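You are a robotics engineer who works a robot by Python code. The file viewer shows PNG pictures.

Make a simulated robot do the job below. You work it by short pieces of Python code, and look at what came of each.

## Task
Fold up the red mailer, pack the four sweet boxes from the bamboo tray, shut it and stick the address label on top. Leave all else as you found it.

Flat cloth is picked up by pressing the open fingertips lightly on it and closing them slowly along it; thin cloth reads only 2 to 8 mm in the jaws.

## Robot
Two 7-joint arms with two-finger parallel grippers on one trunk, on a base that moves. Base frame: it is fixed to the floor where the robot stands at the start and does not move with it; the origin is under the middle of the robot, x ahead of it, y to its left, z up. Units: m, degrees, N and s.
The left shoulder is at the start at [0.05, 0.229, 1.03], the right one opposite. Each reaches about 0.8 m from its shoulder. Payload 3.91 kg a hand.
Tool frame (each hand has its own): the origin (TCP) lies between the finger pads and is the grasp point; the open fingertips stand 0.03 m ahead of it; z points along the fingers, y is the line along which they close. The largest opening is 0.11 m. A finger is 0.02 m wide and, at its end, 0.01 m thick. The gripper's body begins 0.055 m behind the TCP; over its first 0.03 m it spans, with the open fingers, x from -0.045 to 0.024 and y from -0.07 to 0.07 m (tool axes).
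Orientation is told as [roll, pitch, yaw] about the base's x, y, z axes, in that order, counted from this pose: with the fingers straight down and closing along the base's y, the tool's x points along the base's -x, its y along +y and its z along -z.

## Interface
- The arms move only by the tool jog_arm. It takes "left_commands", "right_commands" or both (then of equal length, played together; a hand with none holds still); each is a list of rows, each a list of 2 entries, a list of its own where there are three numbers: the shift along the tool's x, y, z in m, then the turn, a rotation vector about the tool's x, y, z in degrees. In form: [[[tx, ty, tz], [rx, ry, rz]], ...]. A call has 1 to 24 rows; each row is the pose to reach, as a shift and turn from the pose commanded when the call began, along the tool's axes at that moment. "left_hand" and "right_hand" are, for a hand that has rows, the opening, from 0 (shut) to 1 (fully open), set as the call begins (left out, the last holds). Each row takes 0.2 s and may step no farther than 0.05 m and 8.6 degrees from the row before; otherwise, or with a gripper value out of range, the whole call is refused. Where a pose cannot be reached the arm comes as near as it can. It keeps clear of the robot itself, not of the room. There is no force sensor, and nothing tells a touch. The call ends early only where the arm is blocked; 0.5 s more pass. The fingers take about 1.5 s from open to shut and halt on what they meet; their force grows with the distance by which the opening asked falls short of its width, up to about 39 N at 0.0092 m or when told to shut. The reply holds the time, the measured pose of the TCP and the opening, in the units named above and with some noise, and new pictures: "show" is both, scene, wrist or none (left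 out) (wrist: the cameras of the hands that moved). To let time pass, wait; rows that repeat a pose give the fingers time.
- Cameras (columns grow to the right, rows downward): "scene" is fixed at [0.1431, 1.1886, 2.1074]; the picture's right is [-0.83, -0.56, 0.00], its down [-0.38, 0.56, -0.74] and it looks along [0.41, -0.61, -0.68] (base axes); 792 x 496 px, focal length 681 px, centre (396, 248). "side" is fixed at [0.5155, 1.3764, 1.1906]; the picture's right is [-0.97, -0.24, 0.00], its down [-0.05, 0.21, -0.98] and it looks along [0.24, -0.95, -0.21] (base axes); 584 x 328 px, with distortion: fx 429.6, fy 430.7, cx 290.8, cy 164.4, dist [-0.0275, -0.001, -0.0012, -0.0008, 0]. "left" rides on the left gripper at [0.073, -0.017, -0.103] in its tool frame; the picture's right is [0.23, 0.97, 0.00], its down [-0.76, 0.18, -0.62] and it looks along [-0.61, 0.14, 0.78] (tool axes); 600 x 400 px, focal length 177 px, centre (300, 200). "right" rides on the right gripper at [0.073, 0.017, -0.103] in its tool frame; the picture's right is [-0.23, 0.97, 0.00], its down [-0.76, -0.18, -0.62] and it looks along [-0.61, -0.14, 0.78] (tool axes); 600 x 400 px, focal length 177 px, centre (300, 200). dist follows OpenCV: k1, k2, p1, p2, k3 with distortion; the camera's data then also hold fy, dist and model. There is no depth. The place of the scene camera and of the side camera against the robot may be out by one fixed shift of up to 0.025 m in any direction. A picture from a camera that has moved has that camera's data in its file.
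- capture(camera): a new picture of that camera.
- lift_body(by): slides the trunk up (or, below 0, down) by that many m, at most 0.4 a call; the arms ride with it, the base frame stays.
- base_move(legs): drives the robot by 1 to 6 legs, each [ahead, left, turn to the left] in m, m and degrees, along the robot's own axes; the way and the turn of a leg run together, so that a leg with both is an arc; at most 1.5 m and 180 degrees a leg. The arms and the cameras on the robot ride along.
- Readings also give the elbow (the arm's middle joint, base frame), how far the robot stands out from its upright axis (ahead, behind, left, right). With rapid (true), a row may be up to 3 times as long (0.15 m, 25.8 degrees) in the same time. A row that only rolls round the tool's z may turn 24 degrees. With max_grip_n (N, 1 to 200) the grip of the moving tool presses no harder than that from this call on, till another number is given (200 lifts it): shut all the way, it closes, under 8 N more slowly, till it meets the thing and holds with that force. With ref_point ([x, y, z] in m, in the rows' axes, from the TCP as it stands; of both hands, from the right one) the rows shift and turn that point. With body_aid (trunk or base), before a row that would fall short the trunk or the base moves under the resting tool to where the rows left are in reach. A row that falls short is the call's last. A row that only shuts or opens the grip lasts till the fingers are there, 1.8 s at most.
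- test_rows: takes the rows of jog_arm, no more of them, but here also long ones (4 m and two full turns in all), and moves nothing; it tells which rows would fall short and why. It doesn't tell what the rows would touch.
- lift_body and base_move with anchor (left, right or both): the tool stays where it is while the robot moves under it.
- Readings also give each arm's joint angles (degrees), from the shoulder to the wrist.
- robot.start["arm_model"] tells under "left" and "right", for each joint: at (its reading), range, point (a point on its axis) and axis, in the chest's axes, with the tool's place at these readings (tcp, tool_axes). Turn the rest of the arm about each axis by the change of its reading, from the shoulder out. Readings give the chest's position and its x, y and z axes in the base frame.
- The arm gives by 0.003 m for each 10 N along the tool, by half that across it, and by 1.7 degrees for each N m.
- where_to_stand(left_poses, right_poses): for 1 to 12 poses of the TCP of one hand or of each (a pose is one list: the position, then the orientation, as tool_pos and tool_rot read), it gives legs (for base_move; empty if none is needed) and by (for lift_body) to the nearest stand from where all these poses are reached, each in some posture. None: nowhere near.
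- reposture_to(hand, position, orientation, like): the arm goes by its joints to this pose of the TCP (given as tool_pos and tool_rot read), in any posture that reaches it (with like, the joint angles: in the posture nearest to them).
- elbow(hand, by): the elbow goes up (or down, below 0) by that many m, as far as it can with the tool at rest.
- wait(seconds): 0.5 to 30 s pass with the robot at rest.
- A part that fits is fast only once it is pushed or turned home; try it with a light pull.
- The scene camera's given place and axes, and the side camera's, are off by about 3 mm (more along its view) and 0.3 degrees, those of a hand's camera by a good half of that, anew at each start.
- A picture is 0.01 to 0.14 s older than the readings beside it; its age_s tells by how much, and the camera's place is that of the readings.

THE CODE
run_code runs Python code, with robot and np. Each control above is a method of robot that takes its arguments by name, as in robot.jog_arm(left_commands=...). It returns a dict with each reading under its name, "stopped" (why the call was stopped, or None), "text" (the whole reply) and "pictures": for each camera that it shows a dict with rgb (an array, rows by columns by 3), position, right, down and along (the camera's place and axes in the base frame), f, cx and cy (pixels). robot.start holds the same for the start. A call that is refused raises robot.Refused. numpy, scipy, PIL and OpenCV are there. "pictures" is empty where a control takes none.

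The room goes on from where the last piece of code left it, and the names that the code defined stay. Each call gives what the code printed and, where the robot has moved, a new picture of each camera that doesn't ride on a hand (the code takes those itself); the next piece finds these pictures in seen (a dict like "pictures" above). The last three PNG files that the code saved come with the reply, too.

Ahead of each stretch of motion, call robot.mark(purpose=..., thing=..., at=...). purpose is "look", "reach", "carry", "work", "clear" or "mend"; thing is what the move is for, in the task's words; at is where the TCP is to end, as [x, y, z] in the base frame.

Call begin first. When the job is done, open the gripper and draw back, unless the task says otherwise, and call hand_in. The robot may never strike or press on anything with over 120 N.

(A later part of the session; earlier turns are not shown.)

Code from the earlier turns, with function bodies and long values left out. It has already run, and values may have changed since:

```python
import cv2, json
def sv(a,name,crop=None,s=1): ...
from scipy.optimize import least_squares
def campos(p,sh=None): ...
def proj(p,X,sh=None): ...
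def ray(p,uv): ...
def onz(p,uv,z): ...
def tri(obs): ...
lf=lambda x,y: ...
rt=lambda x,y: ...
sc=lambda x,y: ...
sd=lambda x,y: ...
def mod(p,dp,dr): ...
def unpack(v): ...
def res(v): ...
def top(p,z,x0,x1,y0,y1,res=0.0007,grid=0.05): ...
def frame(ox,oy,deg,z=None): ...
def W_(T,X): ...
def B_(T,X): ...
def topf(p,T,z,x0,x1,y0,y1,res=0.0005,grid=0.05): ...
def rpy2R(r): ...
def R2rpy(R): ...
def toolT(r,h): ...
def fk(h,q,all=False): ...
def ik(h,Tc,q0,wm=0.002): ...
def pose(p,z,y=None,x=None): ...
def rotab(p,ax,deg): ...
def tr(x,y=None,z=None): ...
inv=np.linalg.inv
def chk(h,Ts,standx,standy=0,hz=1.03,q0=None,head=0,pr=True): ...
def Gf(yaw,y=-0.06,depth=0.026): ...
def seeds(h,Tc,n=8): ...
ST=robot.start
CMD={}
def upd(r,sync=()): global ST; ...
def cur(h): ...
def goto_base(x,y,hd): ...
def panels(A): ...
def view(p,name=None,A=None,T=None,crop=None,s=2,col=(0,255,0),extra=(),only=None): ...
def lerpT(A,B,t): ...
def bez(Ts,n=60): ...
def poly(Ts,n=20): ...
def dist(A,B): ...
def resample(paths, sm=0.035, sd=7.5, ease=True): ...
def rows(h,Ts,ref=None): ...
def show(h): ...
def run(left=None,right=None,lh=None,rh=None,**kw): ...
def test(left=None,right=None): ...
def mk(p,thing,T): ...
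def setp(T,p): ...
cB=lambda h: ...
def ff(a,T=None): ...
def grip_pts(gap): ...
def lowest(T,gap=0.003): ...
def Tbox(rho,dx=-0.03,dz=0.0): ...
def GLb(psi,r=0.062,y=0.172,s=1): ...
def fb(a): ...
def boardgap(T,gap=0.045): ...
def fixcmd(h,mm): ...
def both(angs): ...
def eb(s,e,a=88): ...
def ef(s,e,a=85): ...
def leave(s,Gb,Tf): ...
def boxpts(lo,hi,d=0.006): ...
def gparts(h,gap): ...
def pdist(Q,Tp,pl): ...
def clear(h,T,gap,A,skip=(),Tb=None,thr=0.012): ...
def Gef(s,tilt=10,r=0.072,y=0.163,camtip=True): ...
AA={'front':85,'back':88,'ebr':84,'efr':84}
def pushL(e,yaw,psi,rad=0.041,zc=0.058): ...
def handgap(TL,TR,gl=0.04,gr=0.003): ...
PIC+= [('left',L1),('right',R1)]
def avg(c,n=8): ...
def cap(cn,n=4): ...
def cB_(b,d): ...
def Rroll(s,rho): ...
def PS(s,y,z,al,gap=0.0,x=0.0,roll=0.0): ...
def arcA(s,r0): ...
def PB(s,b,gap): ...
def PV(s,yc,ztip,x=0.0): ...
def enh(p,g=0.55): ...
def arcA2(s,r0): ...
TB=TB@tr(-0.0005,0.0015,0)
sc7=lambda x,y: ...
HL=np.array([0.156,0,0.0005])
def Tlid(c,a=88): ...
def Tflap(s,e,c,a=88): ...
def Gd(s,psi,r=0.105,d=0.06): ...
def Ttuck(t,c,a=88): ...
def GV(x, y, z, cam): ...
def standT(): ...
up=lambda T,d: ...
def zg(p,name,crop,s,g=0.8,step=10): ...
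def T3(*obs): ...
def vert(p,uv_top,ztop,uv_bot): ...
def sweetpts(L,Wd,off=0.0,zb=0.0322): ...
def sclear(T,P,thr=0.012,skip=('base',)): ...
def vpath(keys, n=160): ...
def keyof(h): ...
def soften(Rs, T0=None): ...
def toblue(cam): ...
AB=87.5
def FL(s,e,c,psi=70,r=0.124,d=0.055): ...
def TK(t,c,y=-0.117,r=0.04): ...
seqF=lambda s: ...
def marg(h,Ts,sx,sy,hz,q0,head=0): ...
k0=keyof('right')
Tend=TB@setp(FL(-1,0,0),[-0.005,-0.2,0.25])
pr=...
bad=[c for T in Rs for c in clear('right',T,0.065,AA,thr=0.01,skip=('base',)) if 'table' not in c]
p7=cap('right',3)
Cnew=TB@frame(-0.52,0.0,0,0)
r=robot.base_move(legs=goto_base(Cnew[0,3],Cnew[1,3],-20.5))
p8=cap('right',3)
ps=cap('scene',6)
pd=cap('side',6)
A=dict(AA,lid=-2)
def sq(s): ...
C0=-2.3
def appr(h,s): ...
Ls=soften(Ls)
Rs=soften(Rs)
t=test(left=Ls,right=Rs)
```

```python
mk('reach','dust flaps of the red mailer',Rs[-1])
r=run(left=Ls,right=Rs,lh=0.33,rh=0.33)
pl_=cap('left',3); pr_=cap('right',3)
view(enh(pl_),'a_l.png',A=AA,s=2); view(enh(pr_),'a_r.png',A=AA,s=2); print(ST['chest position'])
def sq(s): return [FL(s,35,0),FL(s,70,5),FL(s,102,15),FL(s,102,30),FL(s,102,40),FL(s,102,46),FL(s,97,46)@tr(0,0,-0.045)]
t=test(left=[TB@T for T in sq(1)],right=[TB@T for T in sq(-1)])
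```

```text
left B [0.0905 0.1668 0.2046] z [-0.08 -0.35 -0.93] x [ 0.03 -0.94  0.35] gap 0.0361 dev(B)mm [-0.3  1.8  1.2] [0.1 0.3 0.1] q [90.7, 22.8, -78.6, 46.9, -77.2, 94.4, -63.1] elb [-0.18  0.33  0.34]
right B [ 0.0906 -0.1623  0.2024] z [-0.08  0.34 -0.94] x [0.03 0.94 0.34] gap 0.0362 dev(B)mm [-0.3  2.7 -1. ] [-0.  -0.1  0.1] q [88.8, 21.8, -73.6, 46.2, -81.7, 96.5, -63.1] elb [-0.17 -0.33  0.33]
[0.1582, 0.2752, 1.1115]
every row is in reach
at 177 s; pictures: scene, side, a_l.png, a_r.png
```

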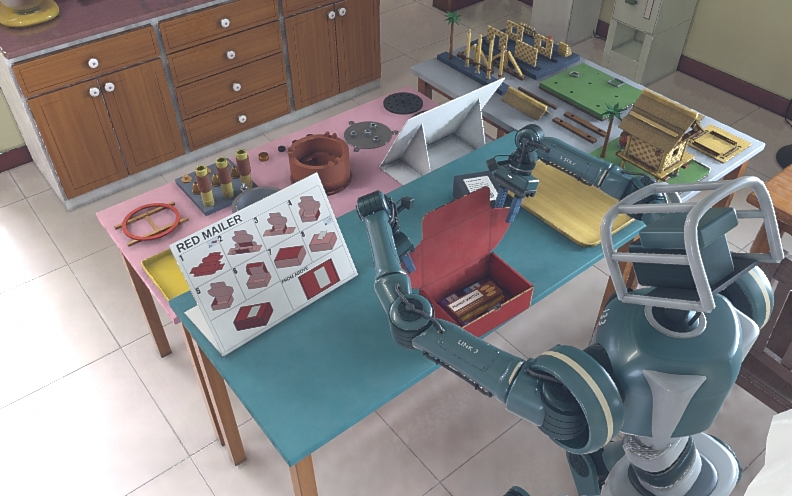

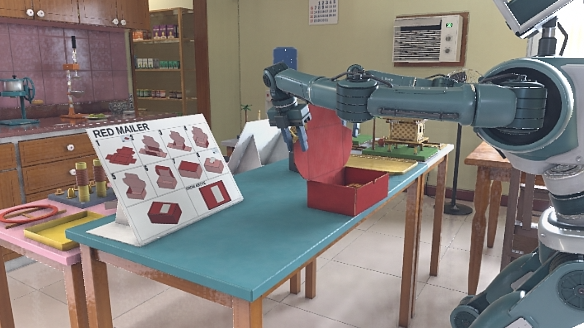

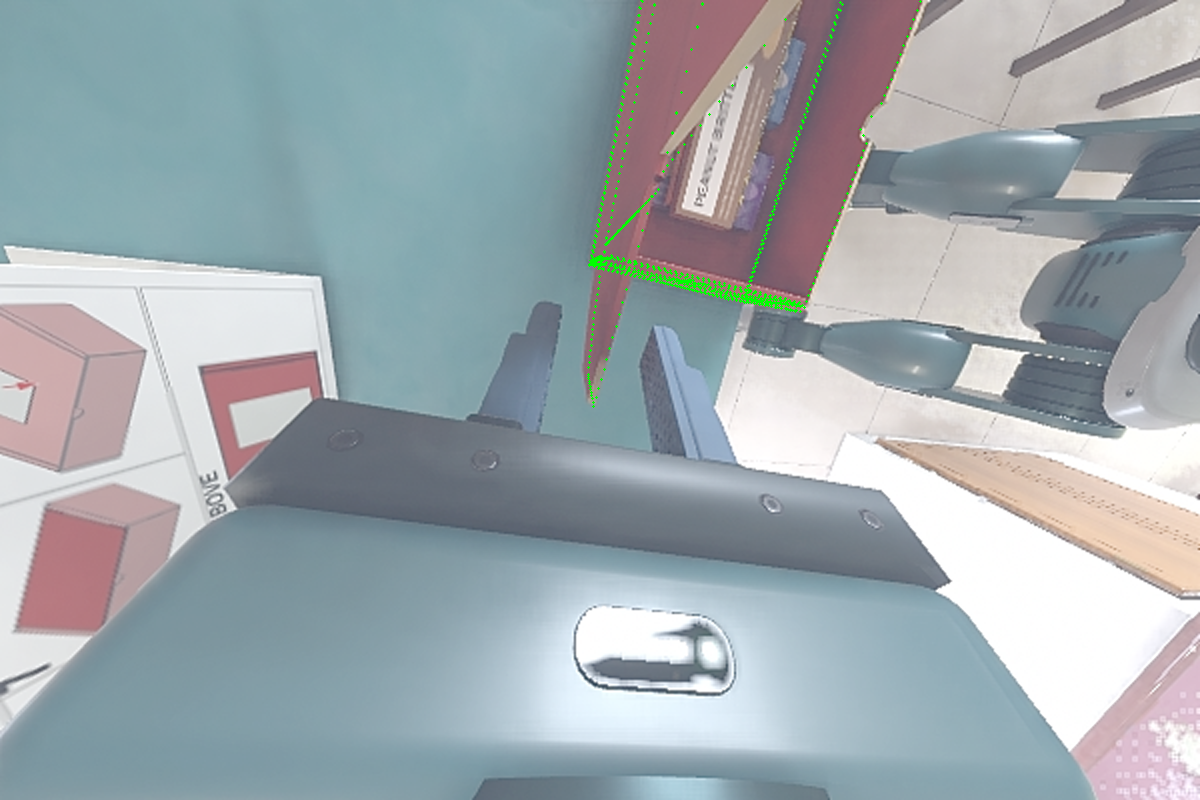

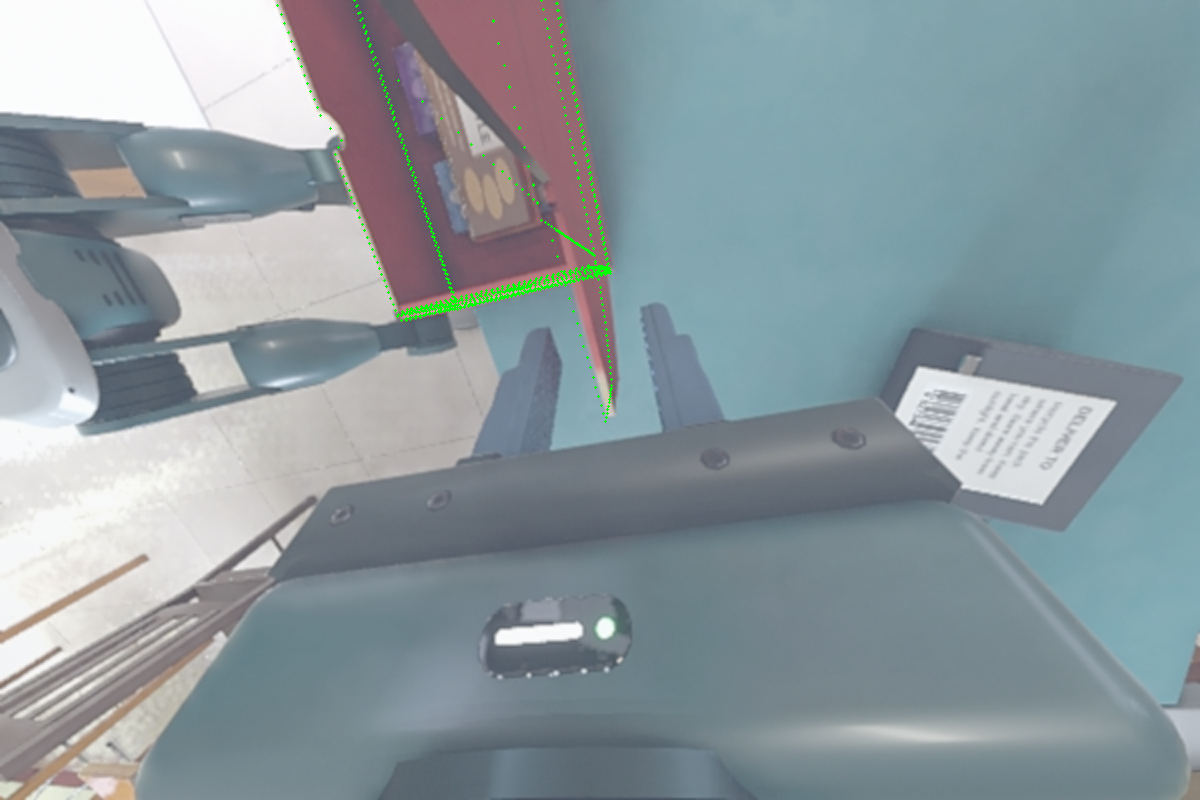

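```python
mk('work','dust flaps of the red mailer',TB@FL(-1,102,10))
r=run(left=[CMD['left']],right=[CMD['right']],lh=0,rh=0,max_grip_n=20)
assert ST['left_finger_gap']<0.005 and ST['right_finger_gap']<0.005
def ec(u):  # u 0..1
    e=102*u; c=C0+(10-C0)*np.clip((u-0.6)/0.4,0,1)**2
    return e,c
us=np.linspace(0,1,81)
Ls,Rs=resample([[TB@FL(s,*ec(u)) for u in us] for s in(1,-1)],0.03,7); print(len(Ls))
r=run(left=Ls,right=Rs)
AA.update(lid=10,dl=102,dr=102)
pl_=cap('left',3); pr_=cap('right',3)
view(enh(pl_),'a_l.png',A=AA,s=2); view(enh(pr_),'a_r.png',A=AA,s=2)
```

```text
left B [0.0908 0.1669 0.2043] z [-0.08 -0.35 -0.94] x [ 0.03 -0.94  0.35] gap 0.0022 dev(B)mm [-0.   1.9  0.9] [0.2 0.3 0.1] q [90.7, 22.9, -78.6, 47.0, -77.2, 94.3, -63.1] elb [-0.18  0.33  0.34]
right B [ 0.0909 -0.1625  0.2023] z [-0.08  0.34 -0.94] x [0.03 0.94 0.34] gap 0.0027 dev(B)mm [ 0.   2.5 -1.1] [-0.1 -0.1  0.1] q [88.8, 21.9, -73.6, 46.4, -81.7, 96.4, -63.0] elb [-0.17 -0.33  0.33]
16
left B [0.01   0.0994 0.1963] z [ 0.45  0.07 -0.89] x [0.87 0.2  0.46] gap 0.0025 dev(B)mm [-0.3  0.4  0.5] [-0.1 -0.1 -0. ] q [98.3, 29.5, -93.5, 101.1, -109.7, 84.8, 85.1] elb [-0.19  0.36  0.37]
right B [ 0.0086 -0.0989  0.1965] z [ 0.45 -0.07 -0.89] x [ 0.87 -0.19  0.46] gap 0.0027 dev(B)mm [-1.7  0.1  0.7] [ 0.  -0.1 -0.5] q [91.9, 29.2, -85.5, 101.0, -114.2, 90.2, 82.3] elb [-0.19 -0.36  0.34]
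at 183 s; pictures: scene, side, a_l.png, a_r.png
```

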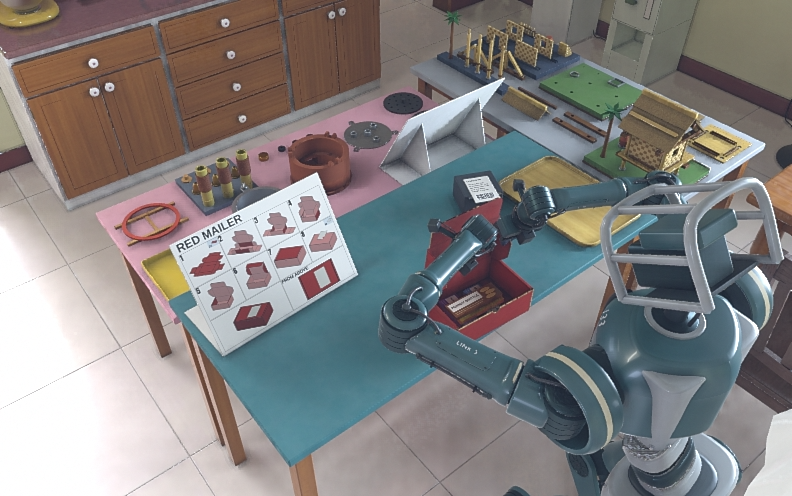

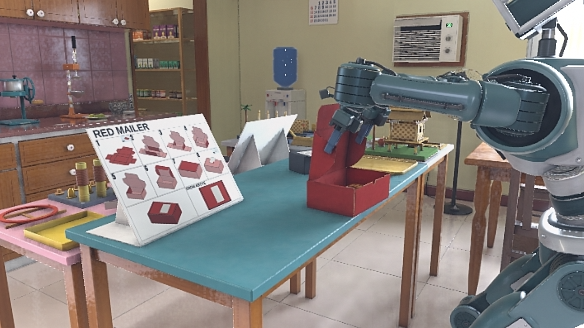

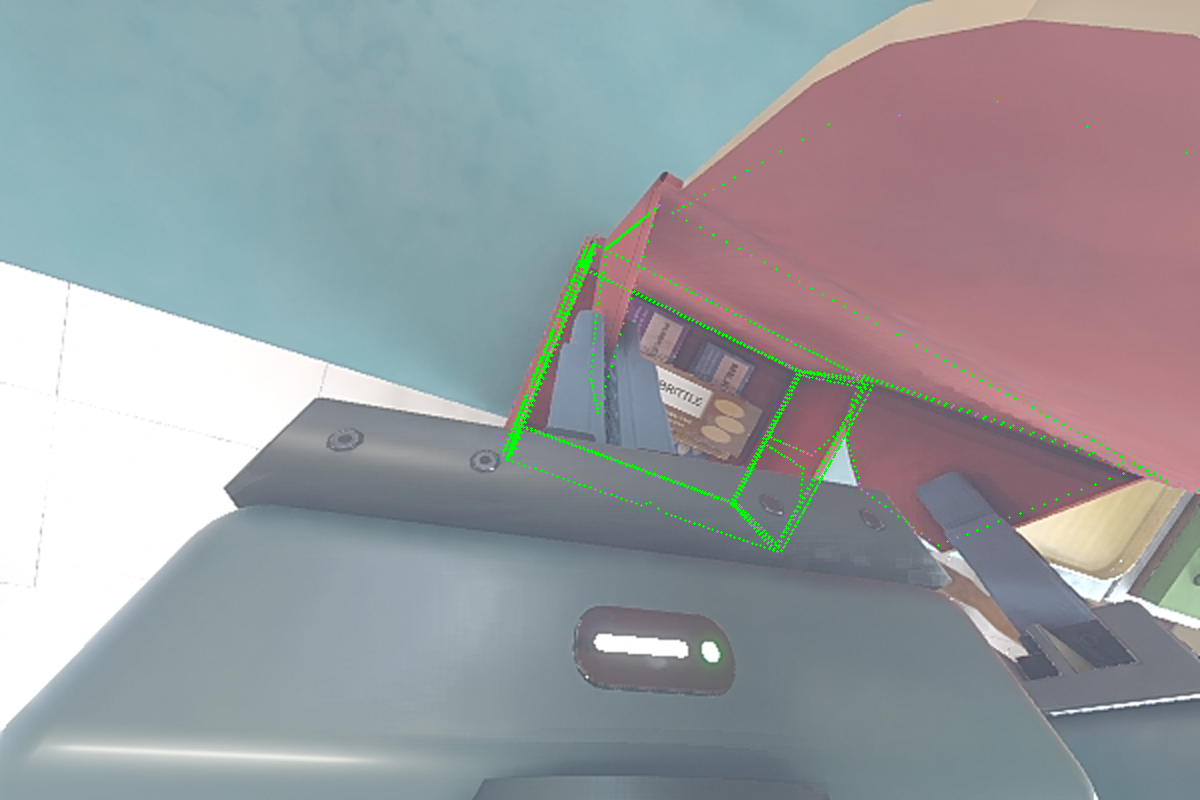

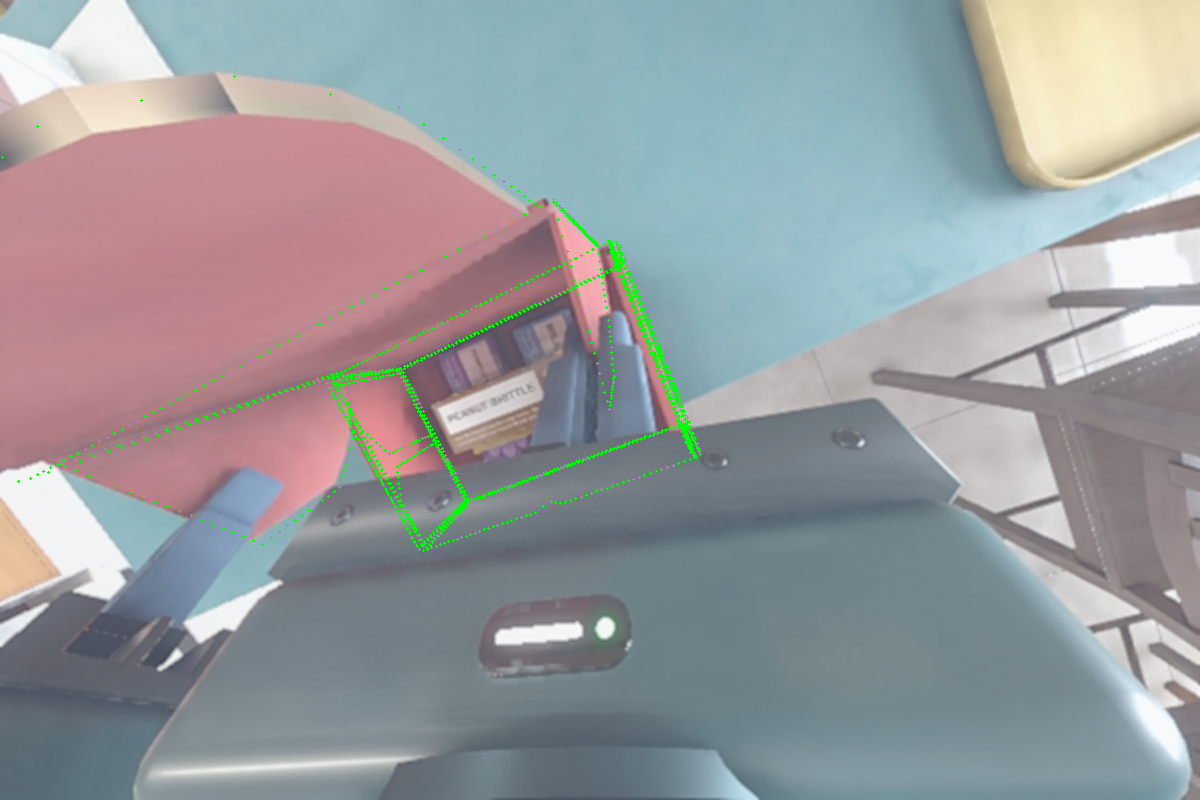

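```python
ps=cap('scene',6); pd=cap('side',6)
view(enh(pd,0.7),'a2.png',A=AA,s=7,crop=(290,90,400,225)); view(enh(ps,0.7),'a3.png',A=AA,s=6,crop=(400,190,545,360))
view(enh(pl_),'a1.png',A=AA,s=5,crop=(240,70,460,260))
```

```text
at 183 s; pictures: a2.png, a3.png, a1.png
```

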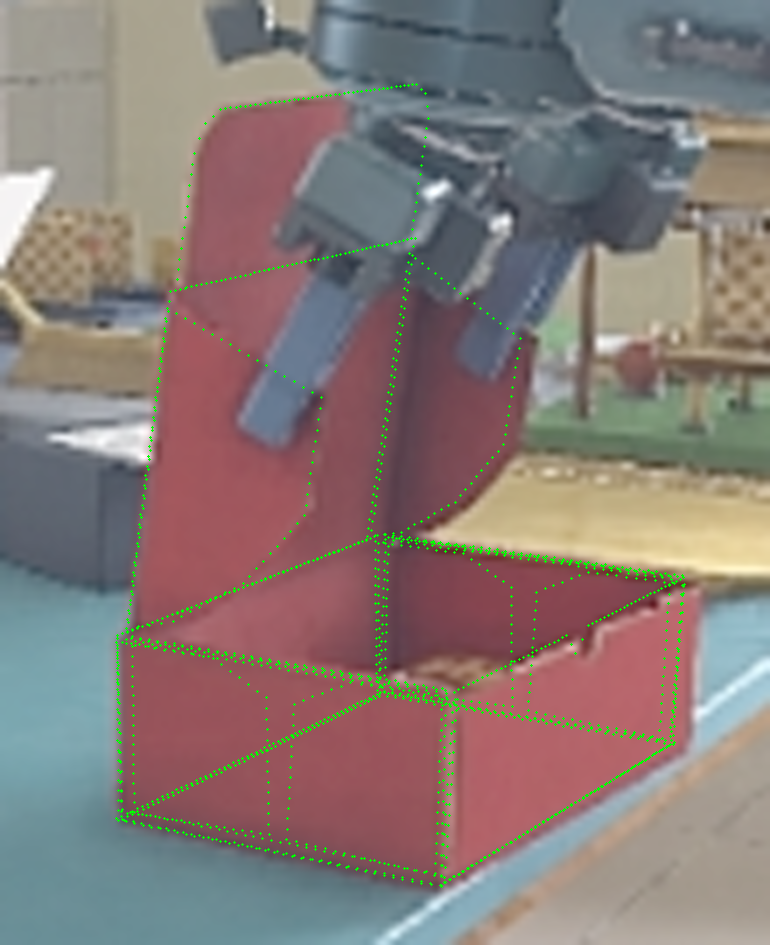

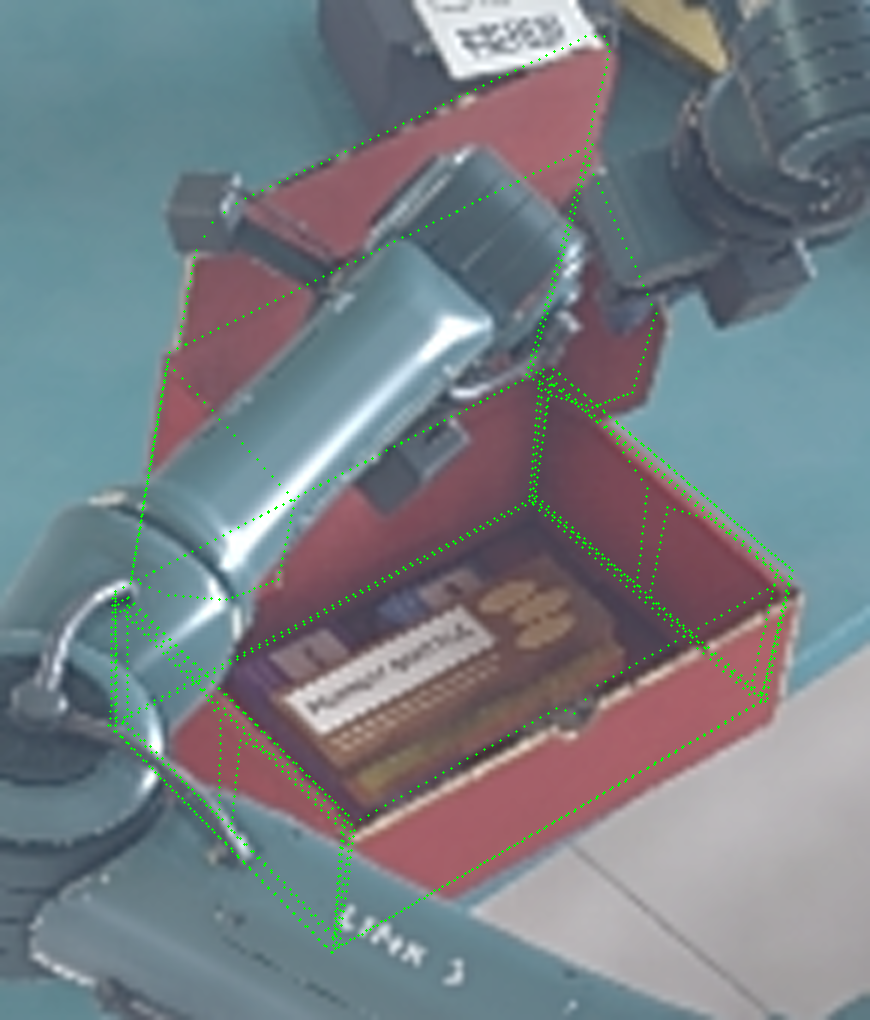

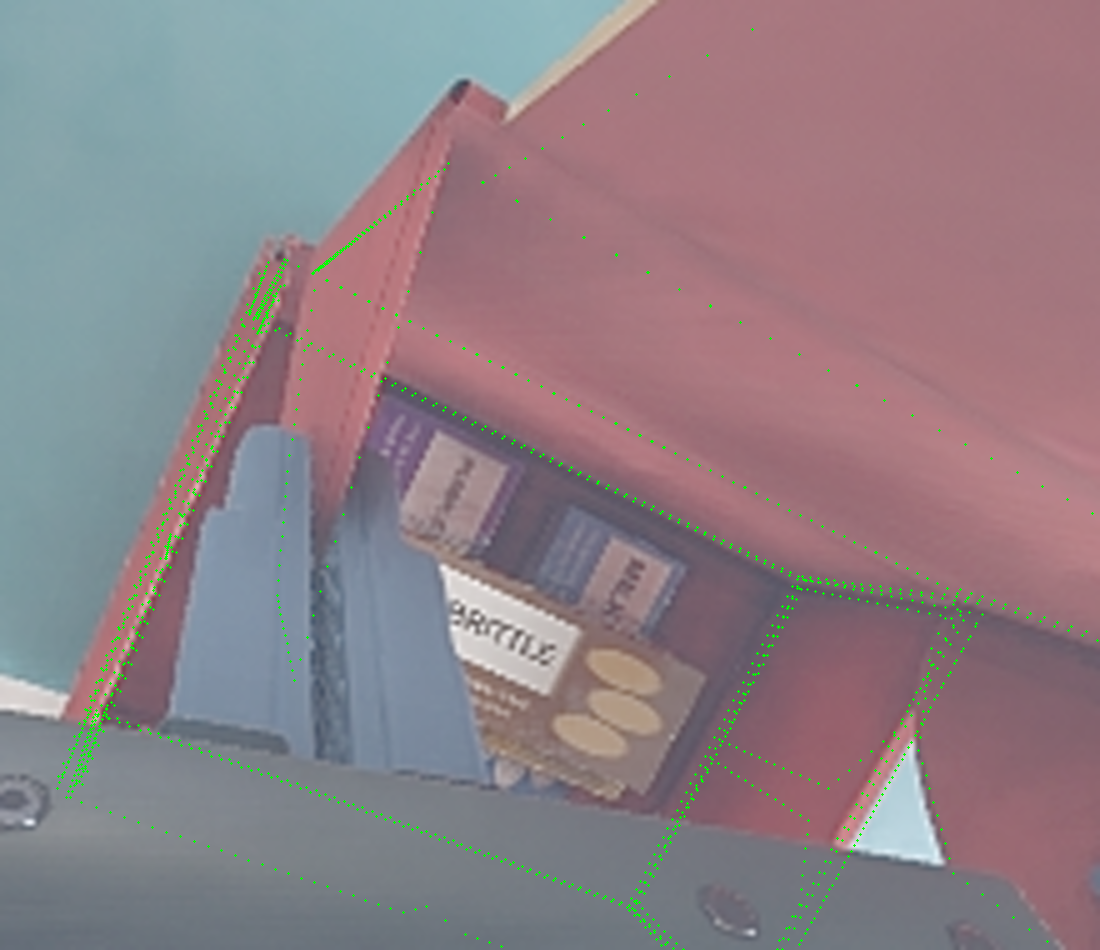

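```python
scs=[p for c,p in PIC if c=='scene']; sds=[p for c,p in PIC if c=='side']
def track(p0,p1,uv,w=7,m=7,s=8):
    u,v=int(round(uv[0])),int(round(uv[1]))
    f=lambda p,k:cv2.resize(p['rgb'][v-k:v+k,u-k:u+k].astype(np.float32),None,fx=s,fy=s,interpolation=cv2.INTER_CUBIC)
    R=cv2.matchTemplate(f(p1,w+m),f(p0,w),cv2.TM_CCOEFF_NORMED); _,mx,_,l=cv2.minMaxLoc(R)
    return np.array(l)/s-m,mx
def boxshift(pairs,T=None):
    T=TB if T is None else T; obs=[]
    for p0,p1,pts in pairs:
        for X in pts:
            uv=proj(p0,W_(T,X))[0]; d,mx=track(p0,p1,uv); print(X,np.round(d,2),round(mx,2))
            if mx>0.75: obs.append((p1,X,uv+d))
    f=lambda q:np.concatenate([proj(p,W_(T@frame(q[0],q[1],q[2],0),X))[0]-uv for p,X,uv in obs])
    s=least_squares(f,[0,0,0],x_scale=[.001,.001,.5],loss='soft_l1',f_scale=0.3); print(np.round(s.x,4),np.round(s.fun,1)); return T@frame(*s.x,0)
TBn=boxshift([(scs[-2],scs[-1],[(-.079,-.115,.08),(-.079,0,.075),(-.079,.112,.08),(0.005,0.0,.038),(0.005,.05,.038)]),(sds[-2],sds[-1],[(-.079,-.115,.078),(-.079,.12,.005),(.076,.12,.005)])])
view(enh(pl_),'a_l.png',A=AA,T=TBn,s=3,crop=(200,50,560,290)); view(enh(pr_),'a_r.png',A=AA,T=TBn,s=3,crop=(20,50,380,290))
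```

```text
(-0.079, -0.115, 0.08) [0.   2.38] 0.95
(-0.079, 0, 0.075) [-1.25  2.  ] 0.88
(-0.079, 0.112, 0.08) [-1.12  0.75] 0.75
(0.005, 0.0, 0.038) [-0.25  1.12] 0.95
(0.005, 0.05, 0.038) [-0.88  1.  ] 0.98
(-0.079, -0.115, 0.078) [1.38 0.25] 0.95
(-0.079, 0.12, 0.005) [-0.25  0.12] 0.98
(0.076, 0.12, 0.005) [-0.5   0.25] 0.99
[-0.0031  0.0038 -1.4767] [-0.   0.   0.3 -0.2 -0.1  0.2  0.2  0.1 -0.3  0.4 -0.7  0.4  0.2 -0.1]
at 183 s; pictures: a_l.png, a_r.png
```

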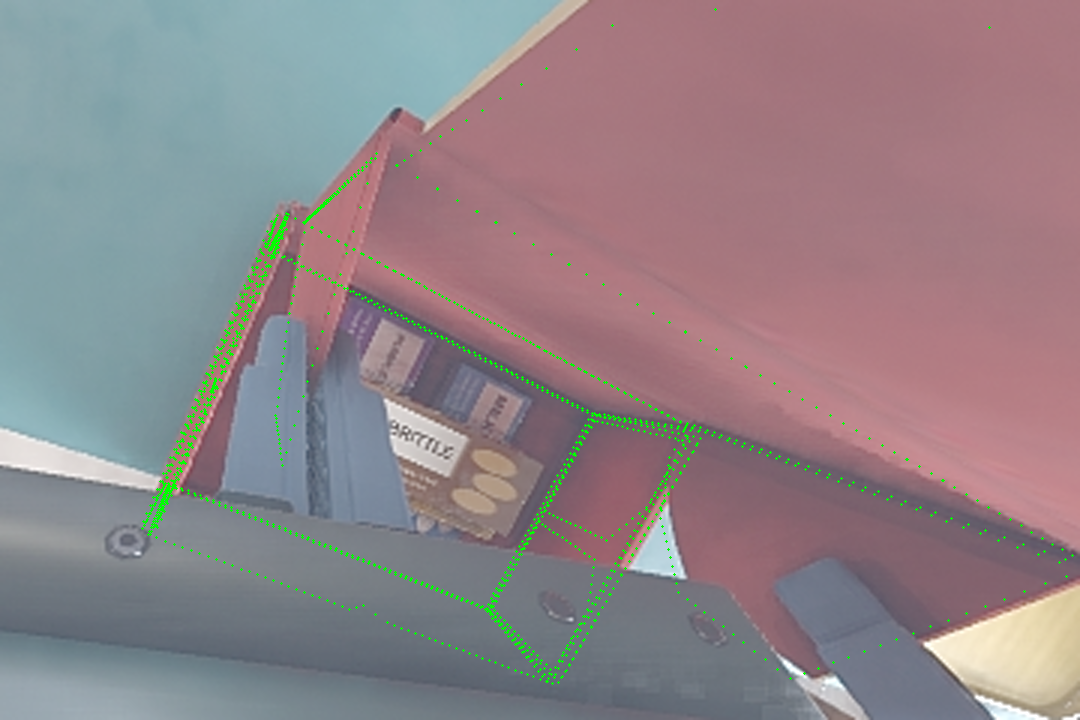

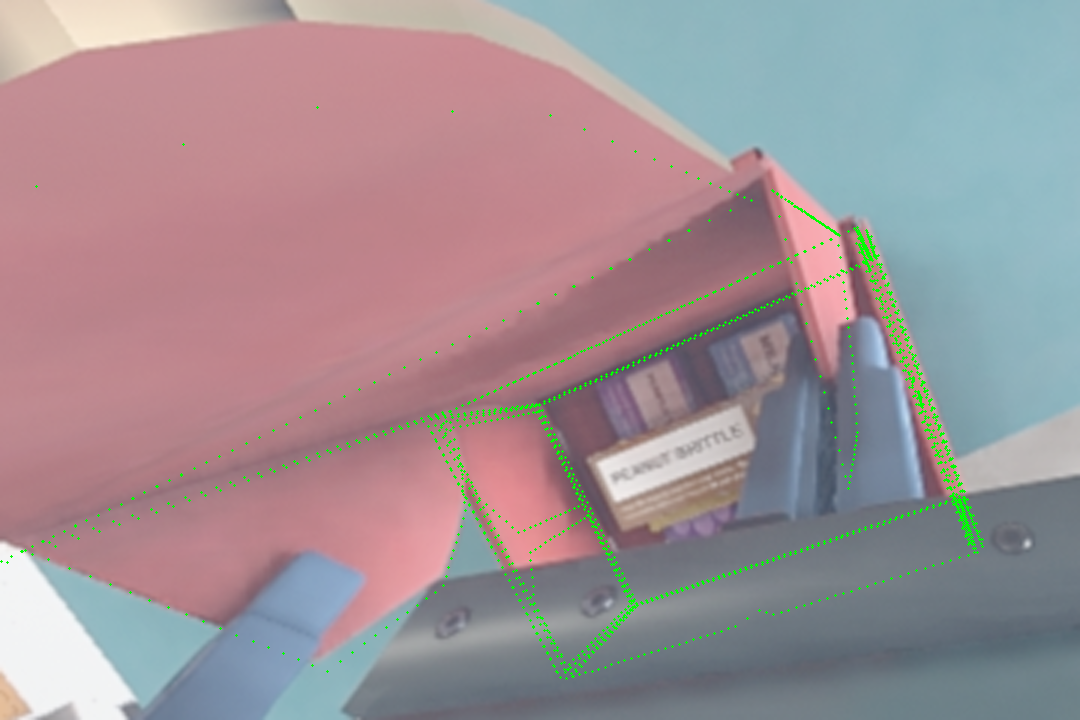

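```python
TB1=TB.copy(); TB=TBn@tr(0.001,0,0)
HG=W_(fb(AB),np.array(HL)); print(HG)
def lidmove(T,dc,dx): return TB@tr(dx,0,0)@rotab(HG,[0,-1,0],dc)@inv(TB)@T
us=np.linspace(0,1,61)
Ls,Rs=resample([[lidmove(CMD[h],39*u,0.035*u) for u in us] for h in('left','right')],0.02,4.5); print(len(Ls))
t=test(left=Ls,right=Rs); assert 'every row' in t['text']
mk('work','lid of the red mailer',Rs[-1])
r=run(left=Ls,right=Rs)
TB=TB@tr(0.035,0,0); AA['lid']=47.5
pl_=cap('left',3); pr_=cap('right',3); ps=cap('scene',6); pd=cap('side',6)
view(enh(pl_),'a_l.png',A=AA,s=3,crop=(200,30,600,300)); view(enh(pr_),'a_r.png',A=AA,s=3,crop=(0,30,400,300)); view(enh(pd,0.7),'a2.png',A=AA,s=7,crop=(280,100,410,225))
```

```text
[0.07996774 0.         0.07992433]
10
every row is in reach
left B [-0.0146  0.0965  0.1274] z [ 0.91  0.08 -0.4 ] x [0.38 0.22 0.9 ] gap 0.0025 dev(B)mm [-2.2  0.9  1.5] [0.  0.3 0.1] q [100.0, 23.3, -127.6, 120.1, -164.0, 85.2, 135.1] elb [-0.19  0.33  0.37]
right B [-0.0106 -0.0989  0.13  ] z [ 0.91 -0.06 -0.4 ] x [ 0.39 -0.17  0.91] gap 0.0024 dev(B)mm [-2.2  3.6  0.9] [ 0.2  0.1 -0.2] q [97.0, 24.2, -123.5, 119.4, -164.2, 87.2, 129.8] elb [-0.17 -0.35  0.36]
at 185 s; pictures: scene, side, a_l.png, a_r.png, a2.png
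```

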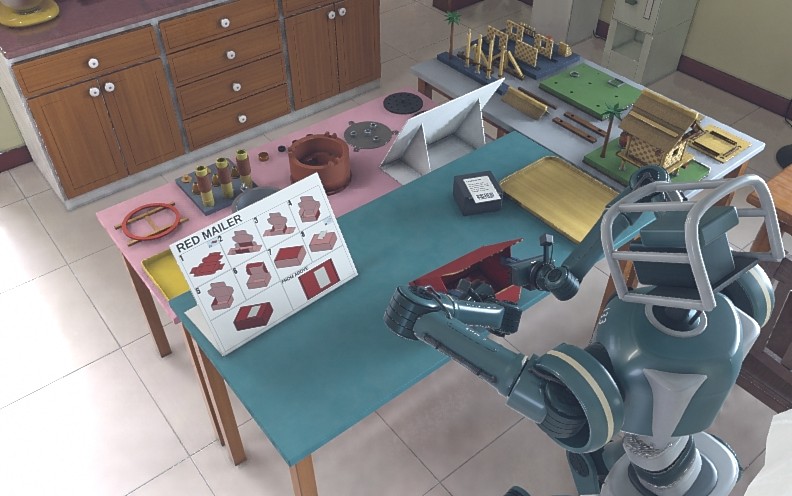

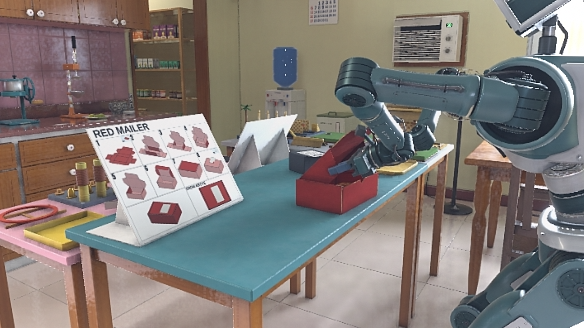

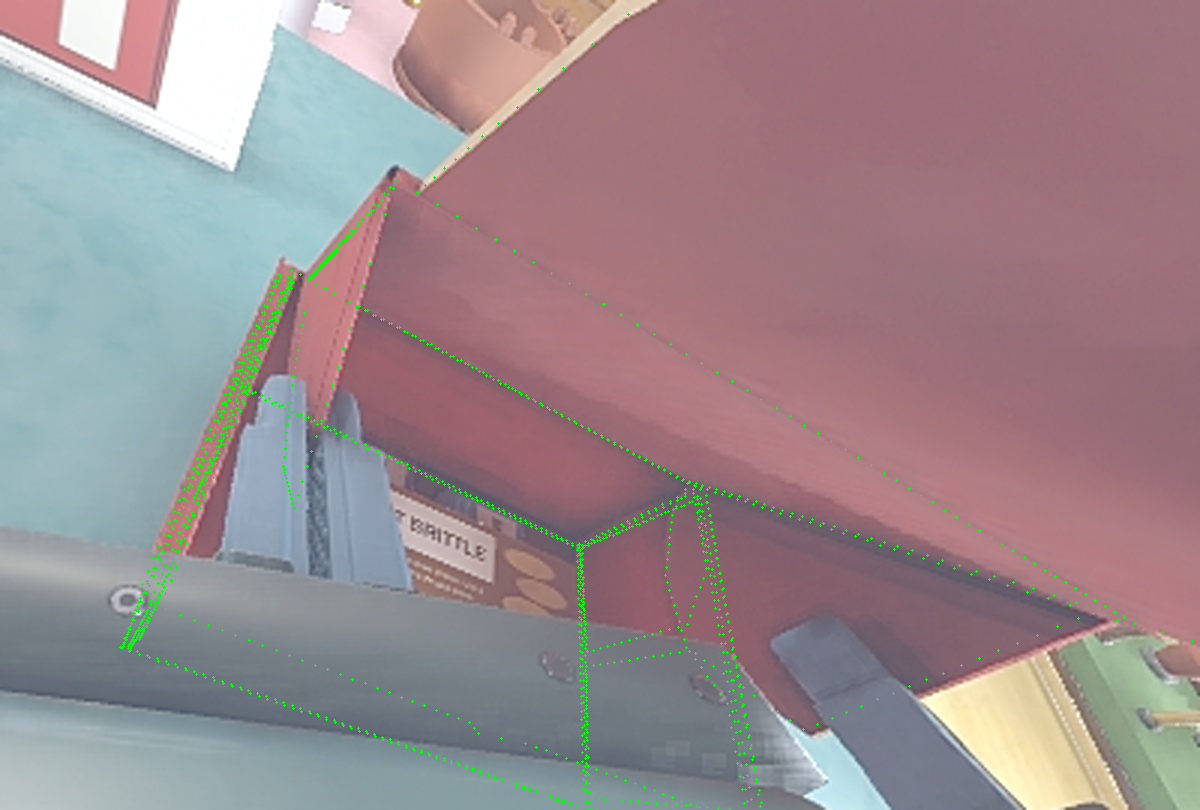

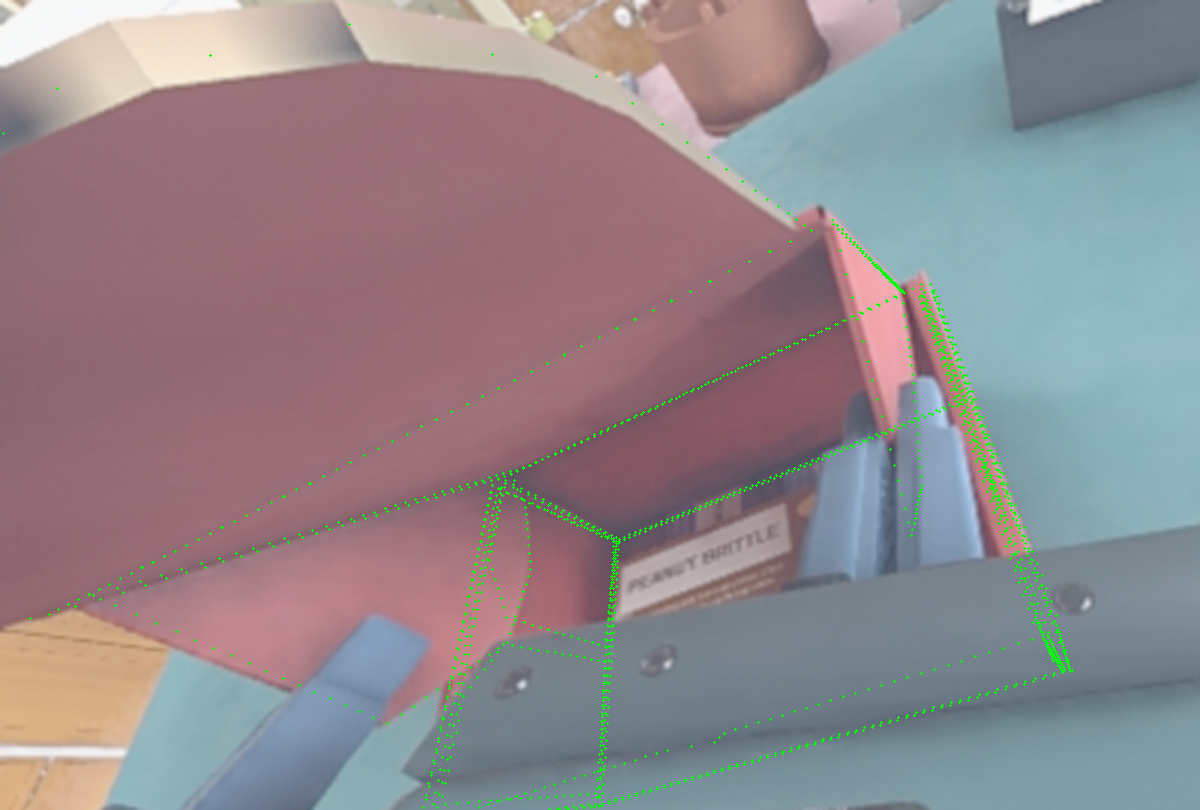

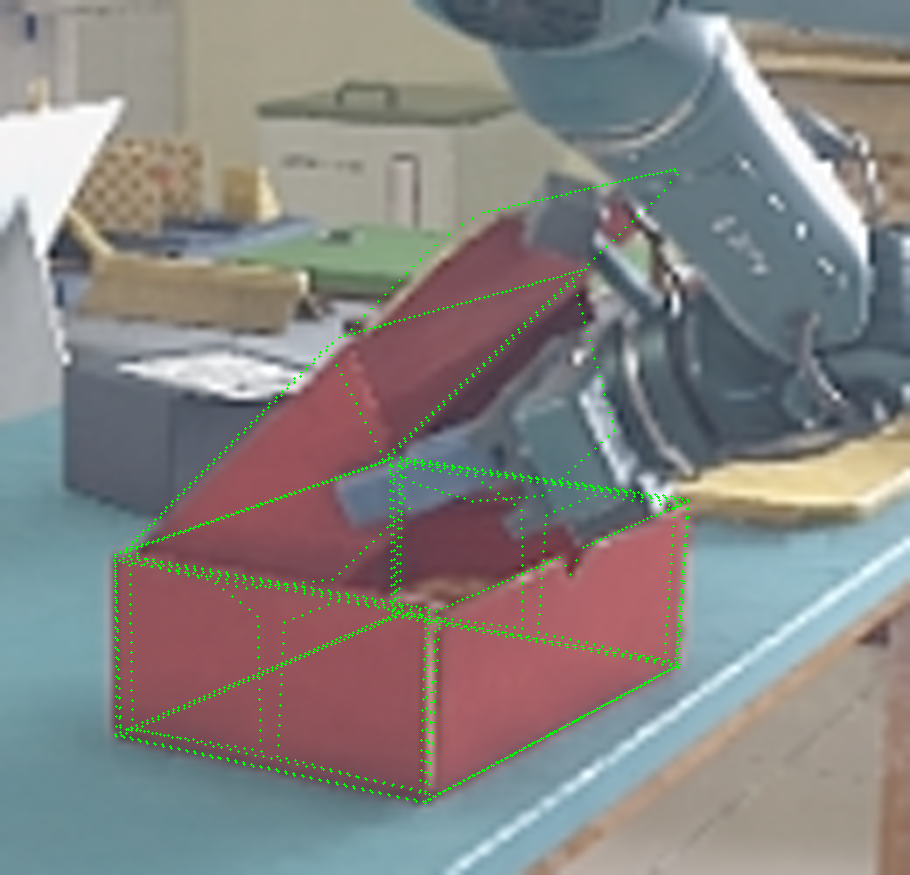

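```python
TB=TB@tr(0,0.0015,0)
AA.update(dr=89.5)
def TLp(c): return panels(dict(AA,lid=c))['lid'][0]
def TKp(t,c,y=-0.117,r=0.044): return TLp(c)@rotab([0.3035,0,0],[0,-1,0],t)@pose([0.3035+r,y,0],[0,1,0],x=[-1,0,0])
G=TB@TKp(0,47.5); pre=G@tr(0,0,-0.035)
R0_=CMD['right']; R1=tr(TB[:3,:3]@[0,-0.008,0])@R0_@tr(0,0,-0.042)
c1=tr(TB[:3,:3]@[0,-0.02,0.005])@R0_@tr(0,0,-0.07)
c2=setp(lerpT(R0_,G,0.6),W_(TB,[-0.10,-0.20,0.19])); c3=G@tr(0,0,-0.085)
P=poly([R0_,R1],10)[:-1]+bez([R1,c1,c2,c3,pre],70)[:-1]+poly([pre,G],10)
Rs,=resample([P],0.035,8.2); print(len(Rs),dist(R0_,G))
for T in Rs: print(np.round((inv(TB)@T)[:3,3],3),clear('right',T,0.03,AA,thr=0.015),round(handgap(CMD['left'],T,0.003,0.03),3))
t=test(right=Rs)
st=inv(TB)@standT(); hd=np.degrees(np.arctan2(st[1,0],st[0,0]))
q=chk('right',[inv(TB)@T for T in Rs[::2]+[Rs[-1]]]+[TKp(50,50),TKp(100,58),TKp(100,70)],st[0,3],st[1,3],1.11,np.array(ST['right_joint angles']),hd)
for t_ in(96,99,102): print(t_,clear('right',TB@TKp(t_,70),0.003,dict(AA,lid=70,tuck=t_),skip=('tuck',),thr=0.008))
```

```text
20 (np.float64(0.0864724541992833), np.float64(128.39437870646083))
[-0.059 -0.106  0.136] ['f+-dr 9', 'f--dr 12'] 0.056
[-0.087 -0.113  0.15 ] [] 0.067
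[-0.093 -0.123  0.157] [] 0.079
[-0.095 -0.132  0.162] [] 0.094
[-0.095 -0.139  0.167] [] 0.109
[-0.095 -0.146  0.171] [] 0.125
[-0.094 -0.153  0.175] [] 0.141
[-0.093 -0.159  0.178] [] 0.152
[-0.091 -0.164  0.182] [] 0.157
[-0.089 -0.169  0.185] [] 0.163
[-0.086 -0.173  0.189] [] 0.168
[-0.083 -0.177  0.192] [] 0.173
[-0.08  -0.18   0.196] [] 0.178
[-0.077 -0.182  0.199] [] 0.183
[-0.073 -0.182  0.202] [] 0.186
[-0.068 -0.182  0.206] [] 0.185
[-0.064 -0.178  0.209] [] 0.182
[-0.058 -0.166  0.213] [] 0.172
[-0.057 -0.134  0.214] ['f+-tuck 14', 'f--tuck 13'] 0.141
[-0.057 -0.117  0.214] ['f+-tuck 13', 'f--tuck 14'] 0.124
every row is in reach
[  97   26 -121  123 -164   90  128] err 0.0000 elbowB [-0.21 -0.36  0.35]
[  95   37 -113  134 -161   87  124] err 0.0000 elbowB [-0.24 -0.41  0.34]
[  86   52  -97  136 -152   72  116] err 0.0000 elbowB [-0.28 -0.47  0.31]
[  79   61  -84  133 -135   57  106] err 0.0000 elbowB [-0.33 -0.5   0.3 ]
[  75   67  -77  127 -112   45   93] err 0.0000 elbowB [-0.35 -0.52  0.3 ]
[ 69  69 -70 119 -84  41  74] err 0.0000 elbowB [-0.37 -0.53  0.29]
[ 61  67 -62 110 -59  45  58] err 0.0000 elbowB [-0.37 -0.52  0.27]
[ 55  63 -56 101 -42  52  50] err 0.0000 elbowB [-0.36 -0.51  0.25]
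[ 51  58 -54  92 -30  59  47] err 0.0000 elbowB [-0.34 -0.5   0.23]
[ 51  50 -54  89 -26  58  49] err 0.0000 elbowB [-0.32 -0.47  0.2 ]
[ 52  48 -55  90 -27  55  50] err 0.0000 elbowB [-0.31 -0.46  0.2 ]
[ 39  45 -45  91 -36  58  -2] err 0.0000 elbowB [-0.34 -0.45  0.16]
[ 33  37 -38  82 -44  65 -63] err 0.0000 elbowB [-0.34 -0.42  0.12]
[ 31  36 -38  79 -44  66 -79] err 0.0000 elbowB [-0.35 -0.41  0.11]
96 ['f+-front 5', 'f+-efr 0', 'f+-dr 0', 'f+-or -0', 'f+-sr -1', 'f+-ir 0', 'f--front 1', 'f--efr 4', 'f--or 0', 'f--sr 2', 'f--ir 2']
99 ['f+-front 7', 'f+-efr 0', 'f+-dr 0', 'f+-or -0', 'f+-sr -1', 'f+-ir 0', 'f--front 1', 'f--efr 3', 'f--or -0', 'f--sr 0', 'f--ir 0']
102 ['f+-efr 0', 'f+-dr 0', 'f+-or -0', 'f+-sr -1', 'f+-ir 0', 'f--front 0', 'f--efr 2', 'f--or -0', 'f--sr -0', 'f--ir 0']
at 185 s; pictures: scene, side
```

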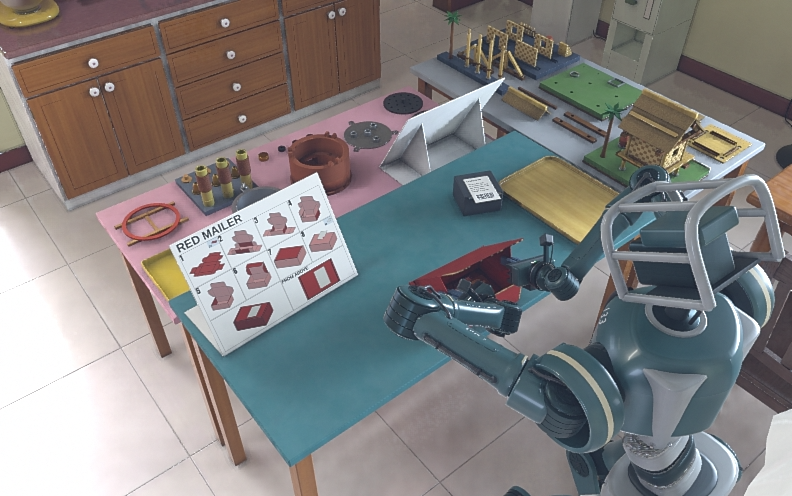

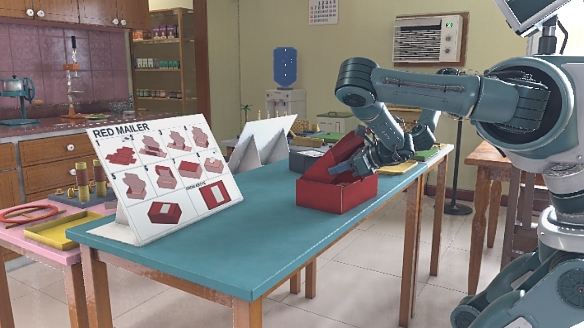

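```python
def tipB(t,c): return W_(TLp(c)@rotab([0.3035,0,0],[0,-1,0],t),np.array([0.3775,0,0]))
print('front top',W_(panels(AA)['front'][0],np.array([-0.156,0.05,0])),'spine',panels(AA)['sr'][0][:3,3], W_(panels(AA)['sr'][0],np.array([0,-0.205,0])))
fin=np.vstack([boxpts([-.0105,.0015,.006],[.0105,.011,.03],.002),boxpts([-.0105,.0015,-.03],[.0105,.016,.006],.002)]); fin=np.vstack([fin,fin*[1,-1,1]])
for r_ in(0.032,0.038,0.044):
  for t_ in(97,100):
    out=[]
    for c in(62,65,68,70,72):
        T=TKp(t_,c,r=r_); Q=W_(T,fin); P_=panels(dict(AA,lid=c,tuck=t_))
        Ql=B_(TLp(c),Q); m=np.abs(Ql[:,1]+0.11)<0.002; d=Ql[m,2]; gapf=(Ql[m,0]-(0.296-0.024*d/0.07)).min()
        out.append('c%d tip(%.4f,%.4f) fz %.4f'%(c,*tipB(t_,c)[[0,2]],Q[:,2].min()))
    print(r_,t_,'flapgap %.4f'%gapf,' | '.join(out))
```

```text
front top [-0.07779257  0.05        0.07898617] spine [ 0.         -0.32334813  0.07448003] [ 0.         -0.11837935  0.07805778]
0.032 97 flapgap -0.0044 c62 tip(-0.0776,0.0851) fz 0.1076 | c65 tip(-0.0777,0.0768) fz 0.1007 | c68 tip(-0.0774,0.0686) fz 0.0938 | c70 tip(-0.0769,0.0631) fz 0.0892 | c72 tip(-0.0763,0.0577) fz 0.0846
0.032 100 flapgap -0.0057 c62 tip(-0.0740,0.0836) fz 0.1075 | c65 tip(-0.0741,0.0756) fz 0.1008 | c68 tip(-0.0737,0.0675) fz 0.0940 | c70 tip(-0.0732,0.0622) fz 0.0895 | c72 tip(-0.0725,0.0569) fz 0.0849
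0.038 97 flapgap -0.0030 c62 tip(-0.0776,0.0851) fz 0.1021 | c65 tip(-0.0777,0.0768) fz 0.0951 | c68 tip(-0.0774,0.0686) fz 0.0881 | c70 tip(-0.0769,0.0631) fz 0.0834 | c72 tip(-0.0763,0.0577) fz 0.0787
0.038 100 flapgap -0.0047 c62 tip(-0.0740,0.0836) fz 0.1019 | c65 tip(-0.0741,0.0756) fz 0.0951 | c68 tip(-0.0737,0.0675) fz 0.0882 | c70 tip(-0.0732,0.0622) fz 0.0836 | c72 tip(-0.0725,0.0569) fz 0.0790
0.044 97 flapgap -0.0017 c62 tip(-0.0776,0.0851) fz 0.0966 | c65 tip(-0.0777,0.0768) fz 0.0895 | c68 tip(-0.0774,0.0686) fz 0.0824 | c70 tip(-0.0769,0.0631) fz 0.0777 | c72 tip(-0.0763,0.0577) fz 0.0729
0.044 100 flapgap -0.0037 c62 tip(-0.0740,0.0836) fz 0.0963 | c65 tip(-0.0741,0.0756) fz 0.0894 | c68 tip(-0.0737,0.0675) fz 0.0824 | c70 tip(-0.0732,0.0622) fz 0.0778 | c72 tip(-0.0725,0.0569) fz 0.0731
at 185 s; pictures: none, as the robot has not moved
```

```python
YT,RT=-0.1205,0.042
G=TB@TKp(0,47.5,YT,RT); pre=G@tr(0,0,-0.03)
c2=setp(lerpT(R0_,G,0.6),W_(TB,[-0.10,-0.19,0.19])); c3=G@tr(0,0,-0.07)
P=poly([R0_,R1],10)[:-1]+bez([R1,c1,c2,c3,pre],70)[:-1]+poly([pre,G],10)
Rs,=resample([P],0.03,8.2); print(len(Rs))
bad=[c for T in Rs[1:] for c in clear('right',T,0.028,AA,thr=0.008)]; assert not bad,bad
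t=test(right=Rs); assert 'every row' in t['text']
mk('reach','tuck flap of the red mailer',G)
r=run(right=[CMD['right']]+Rs,rh=0.26); show('left')
pl_=cap('left',3); pr_=cap('right',3)
view(enh(pl_),'a_l.png',A=AA,s=3,crop=(200,30,600,300)); view(enh(pr_),'a_r.png',A=AA,s=3,crop=(130,0,530,270))
```

```text
20
every row is in reach
right B [-0.0559 -0.1218  0.2119] z [-0.  1. -0.] x [ 0.71  0.   -0.71] gap 0.0283 dev(B)mm [-0.7 -1.3 -0.3] [-0.3 -0.1 -0.1] q [76.2, 53.4, -91.9, 89.7, 1.8, 52.6, 28.6] elb [-0.3  -0.48  0.28]
left B [-0.0496  0.095   0.1273] z [ 0.91  0.09 -0.4 ] x [0.38 0.22 0.9 ] gap 0.0025 dev(B)mm [-2.2  0.9  1.4] [0.1 0.3 0.1] q [100.2, 23.4, -127.4, 120.2, -163.7, 85.3, 134.9] elb [-0.22  0.33  0.37]
at 191 s; pictures: scene, side, a_l.png, a_r.png
```

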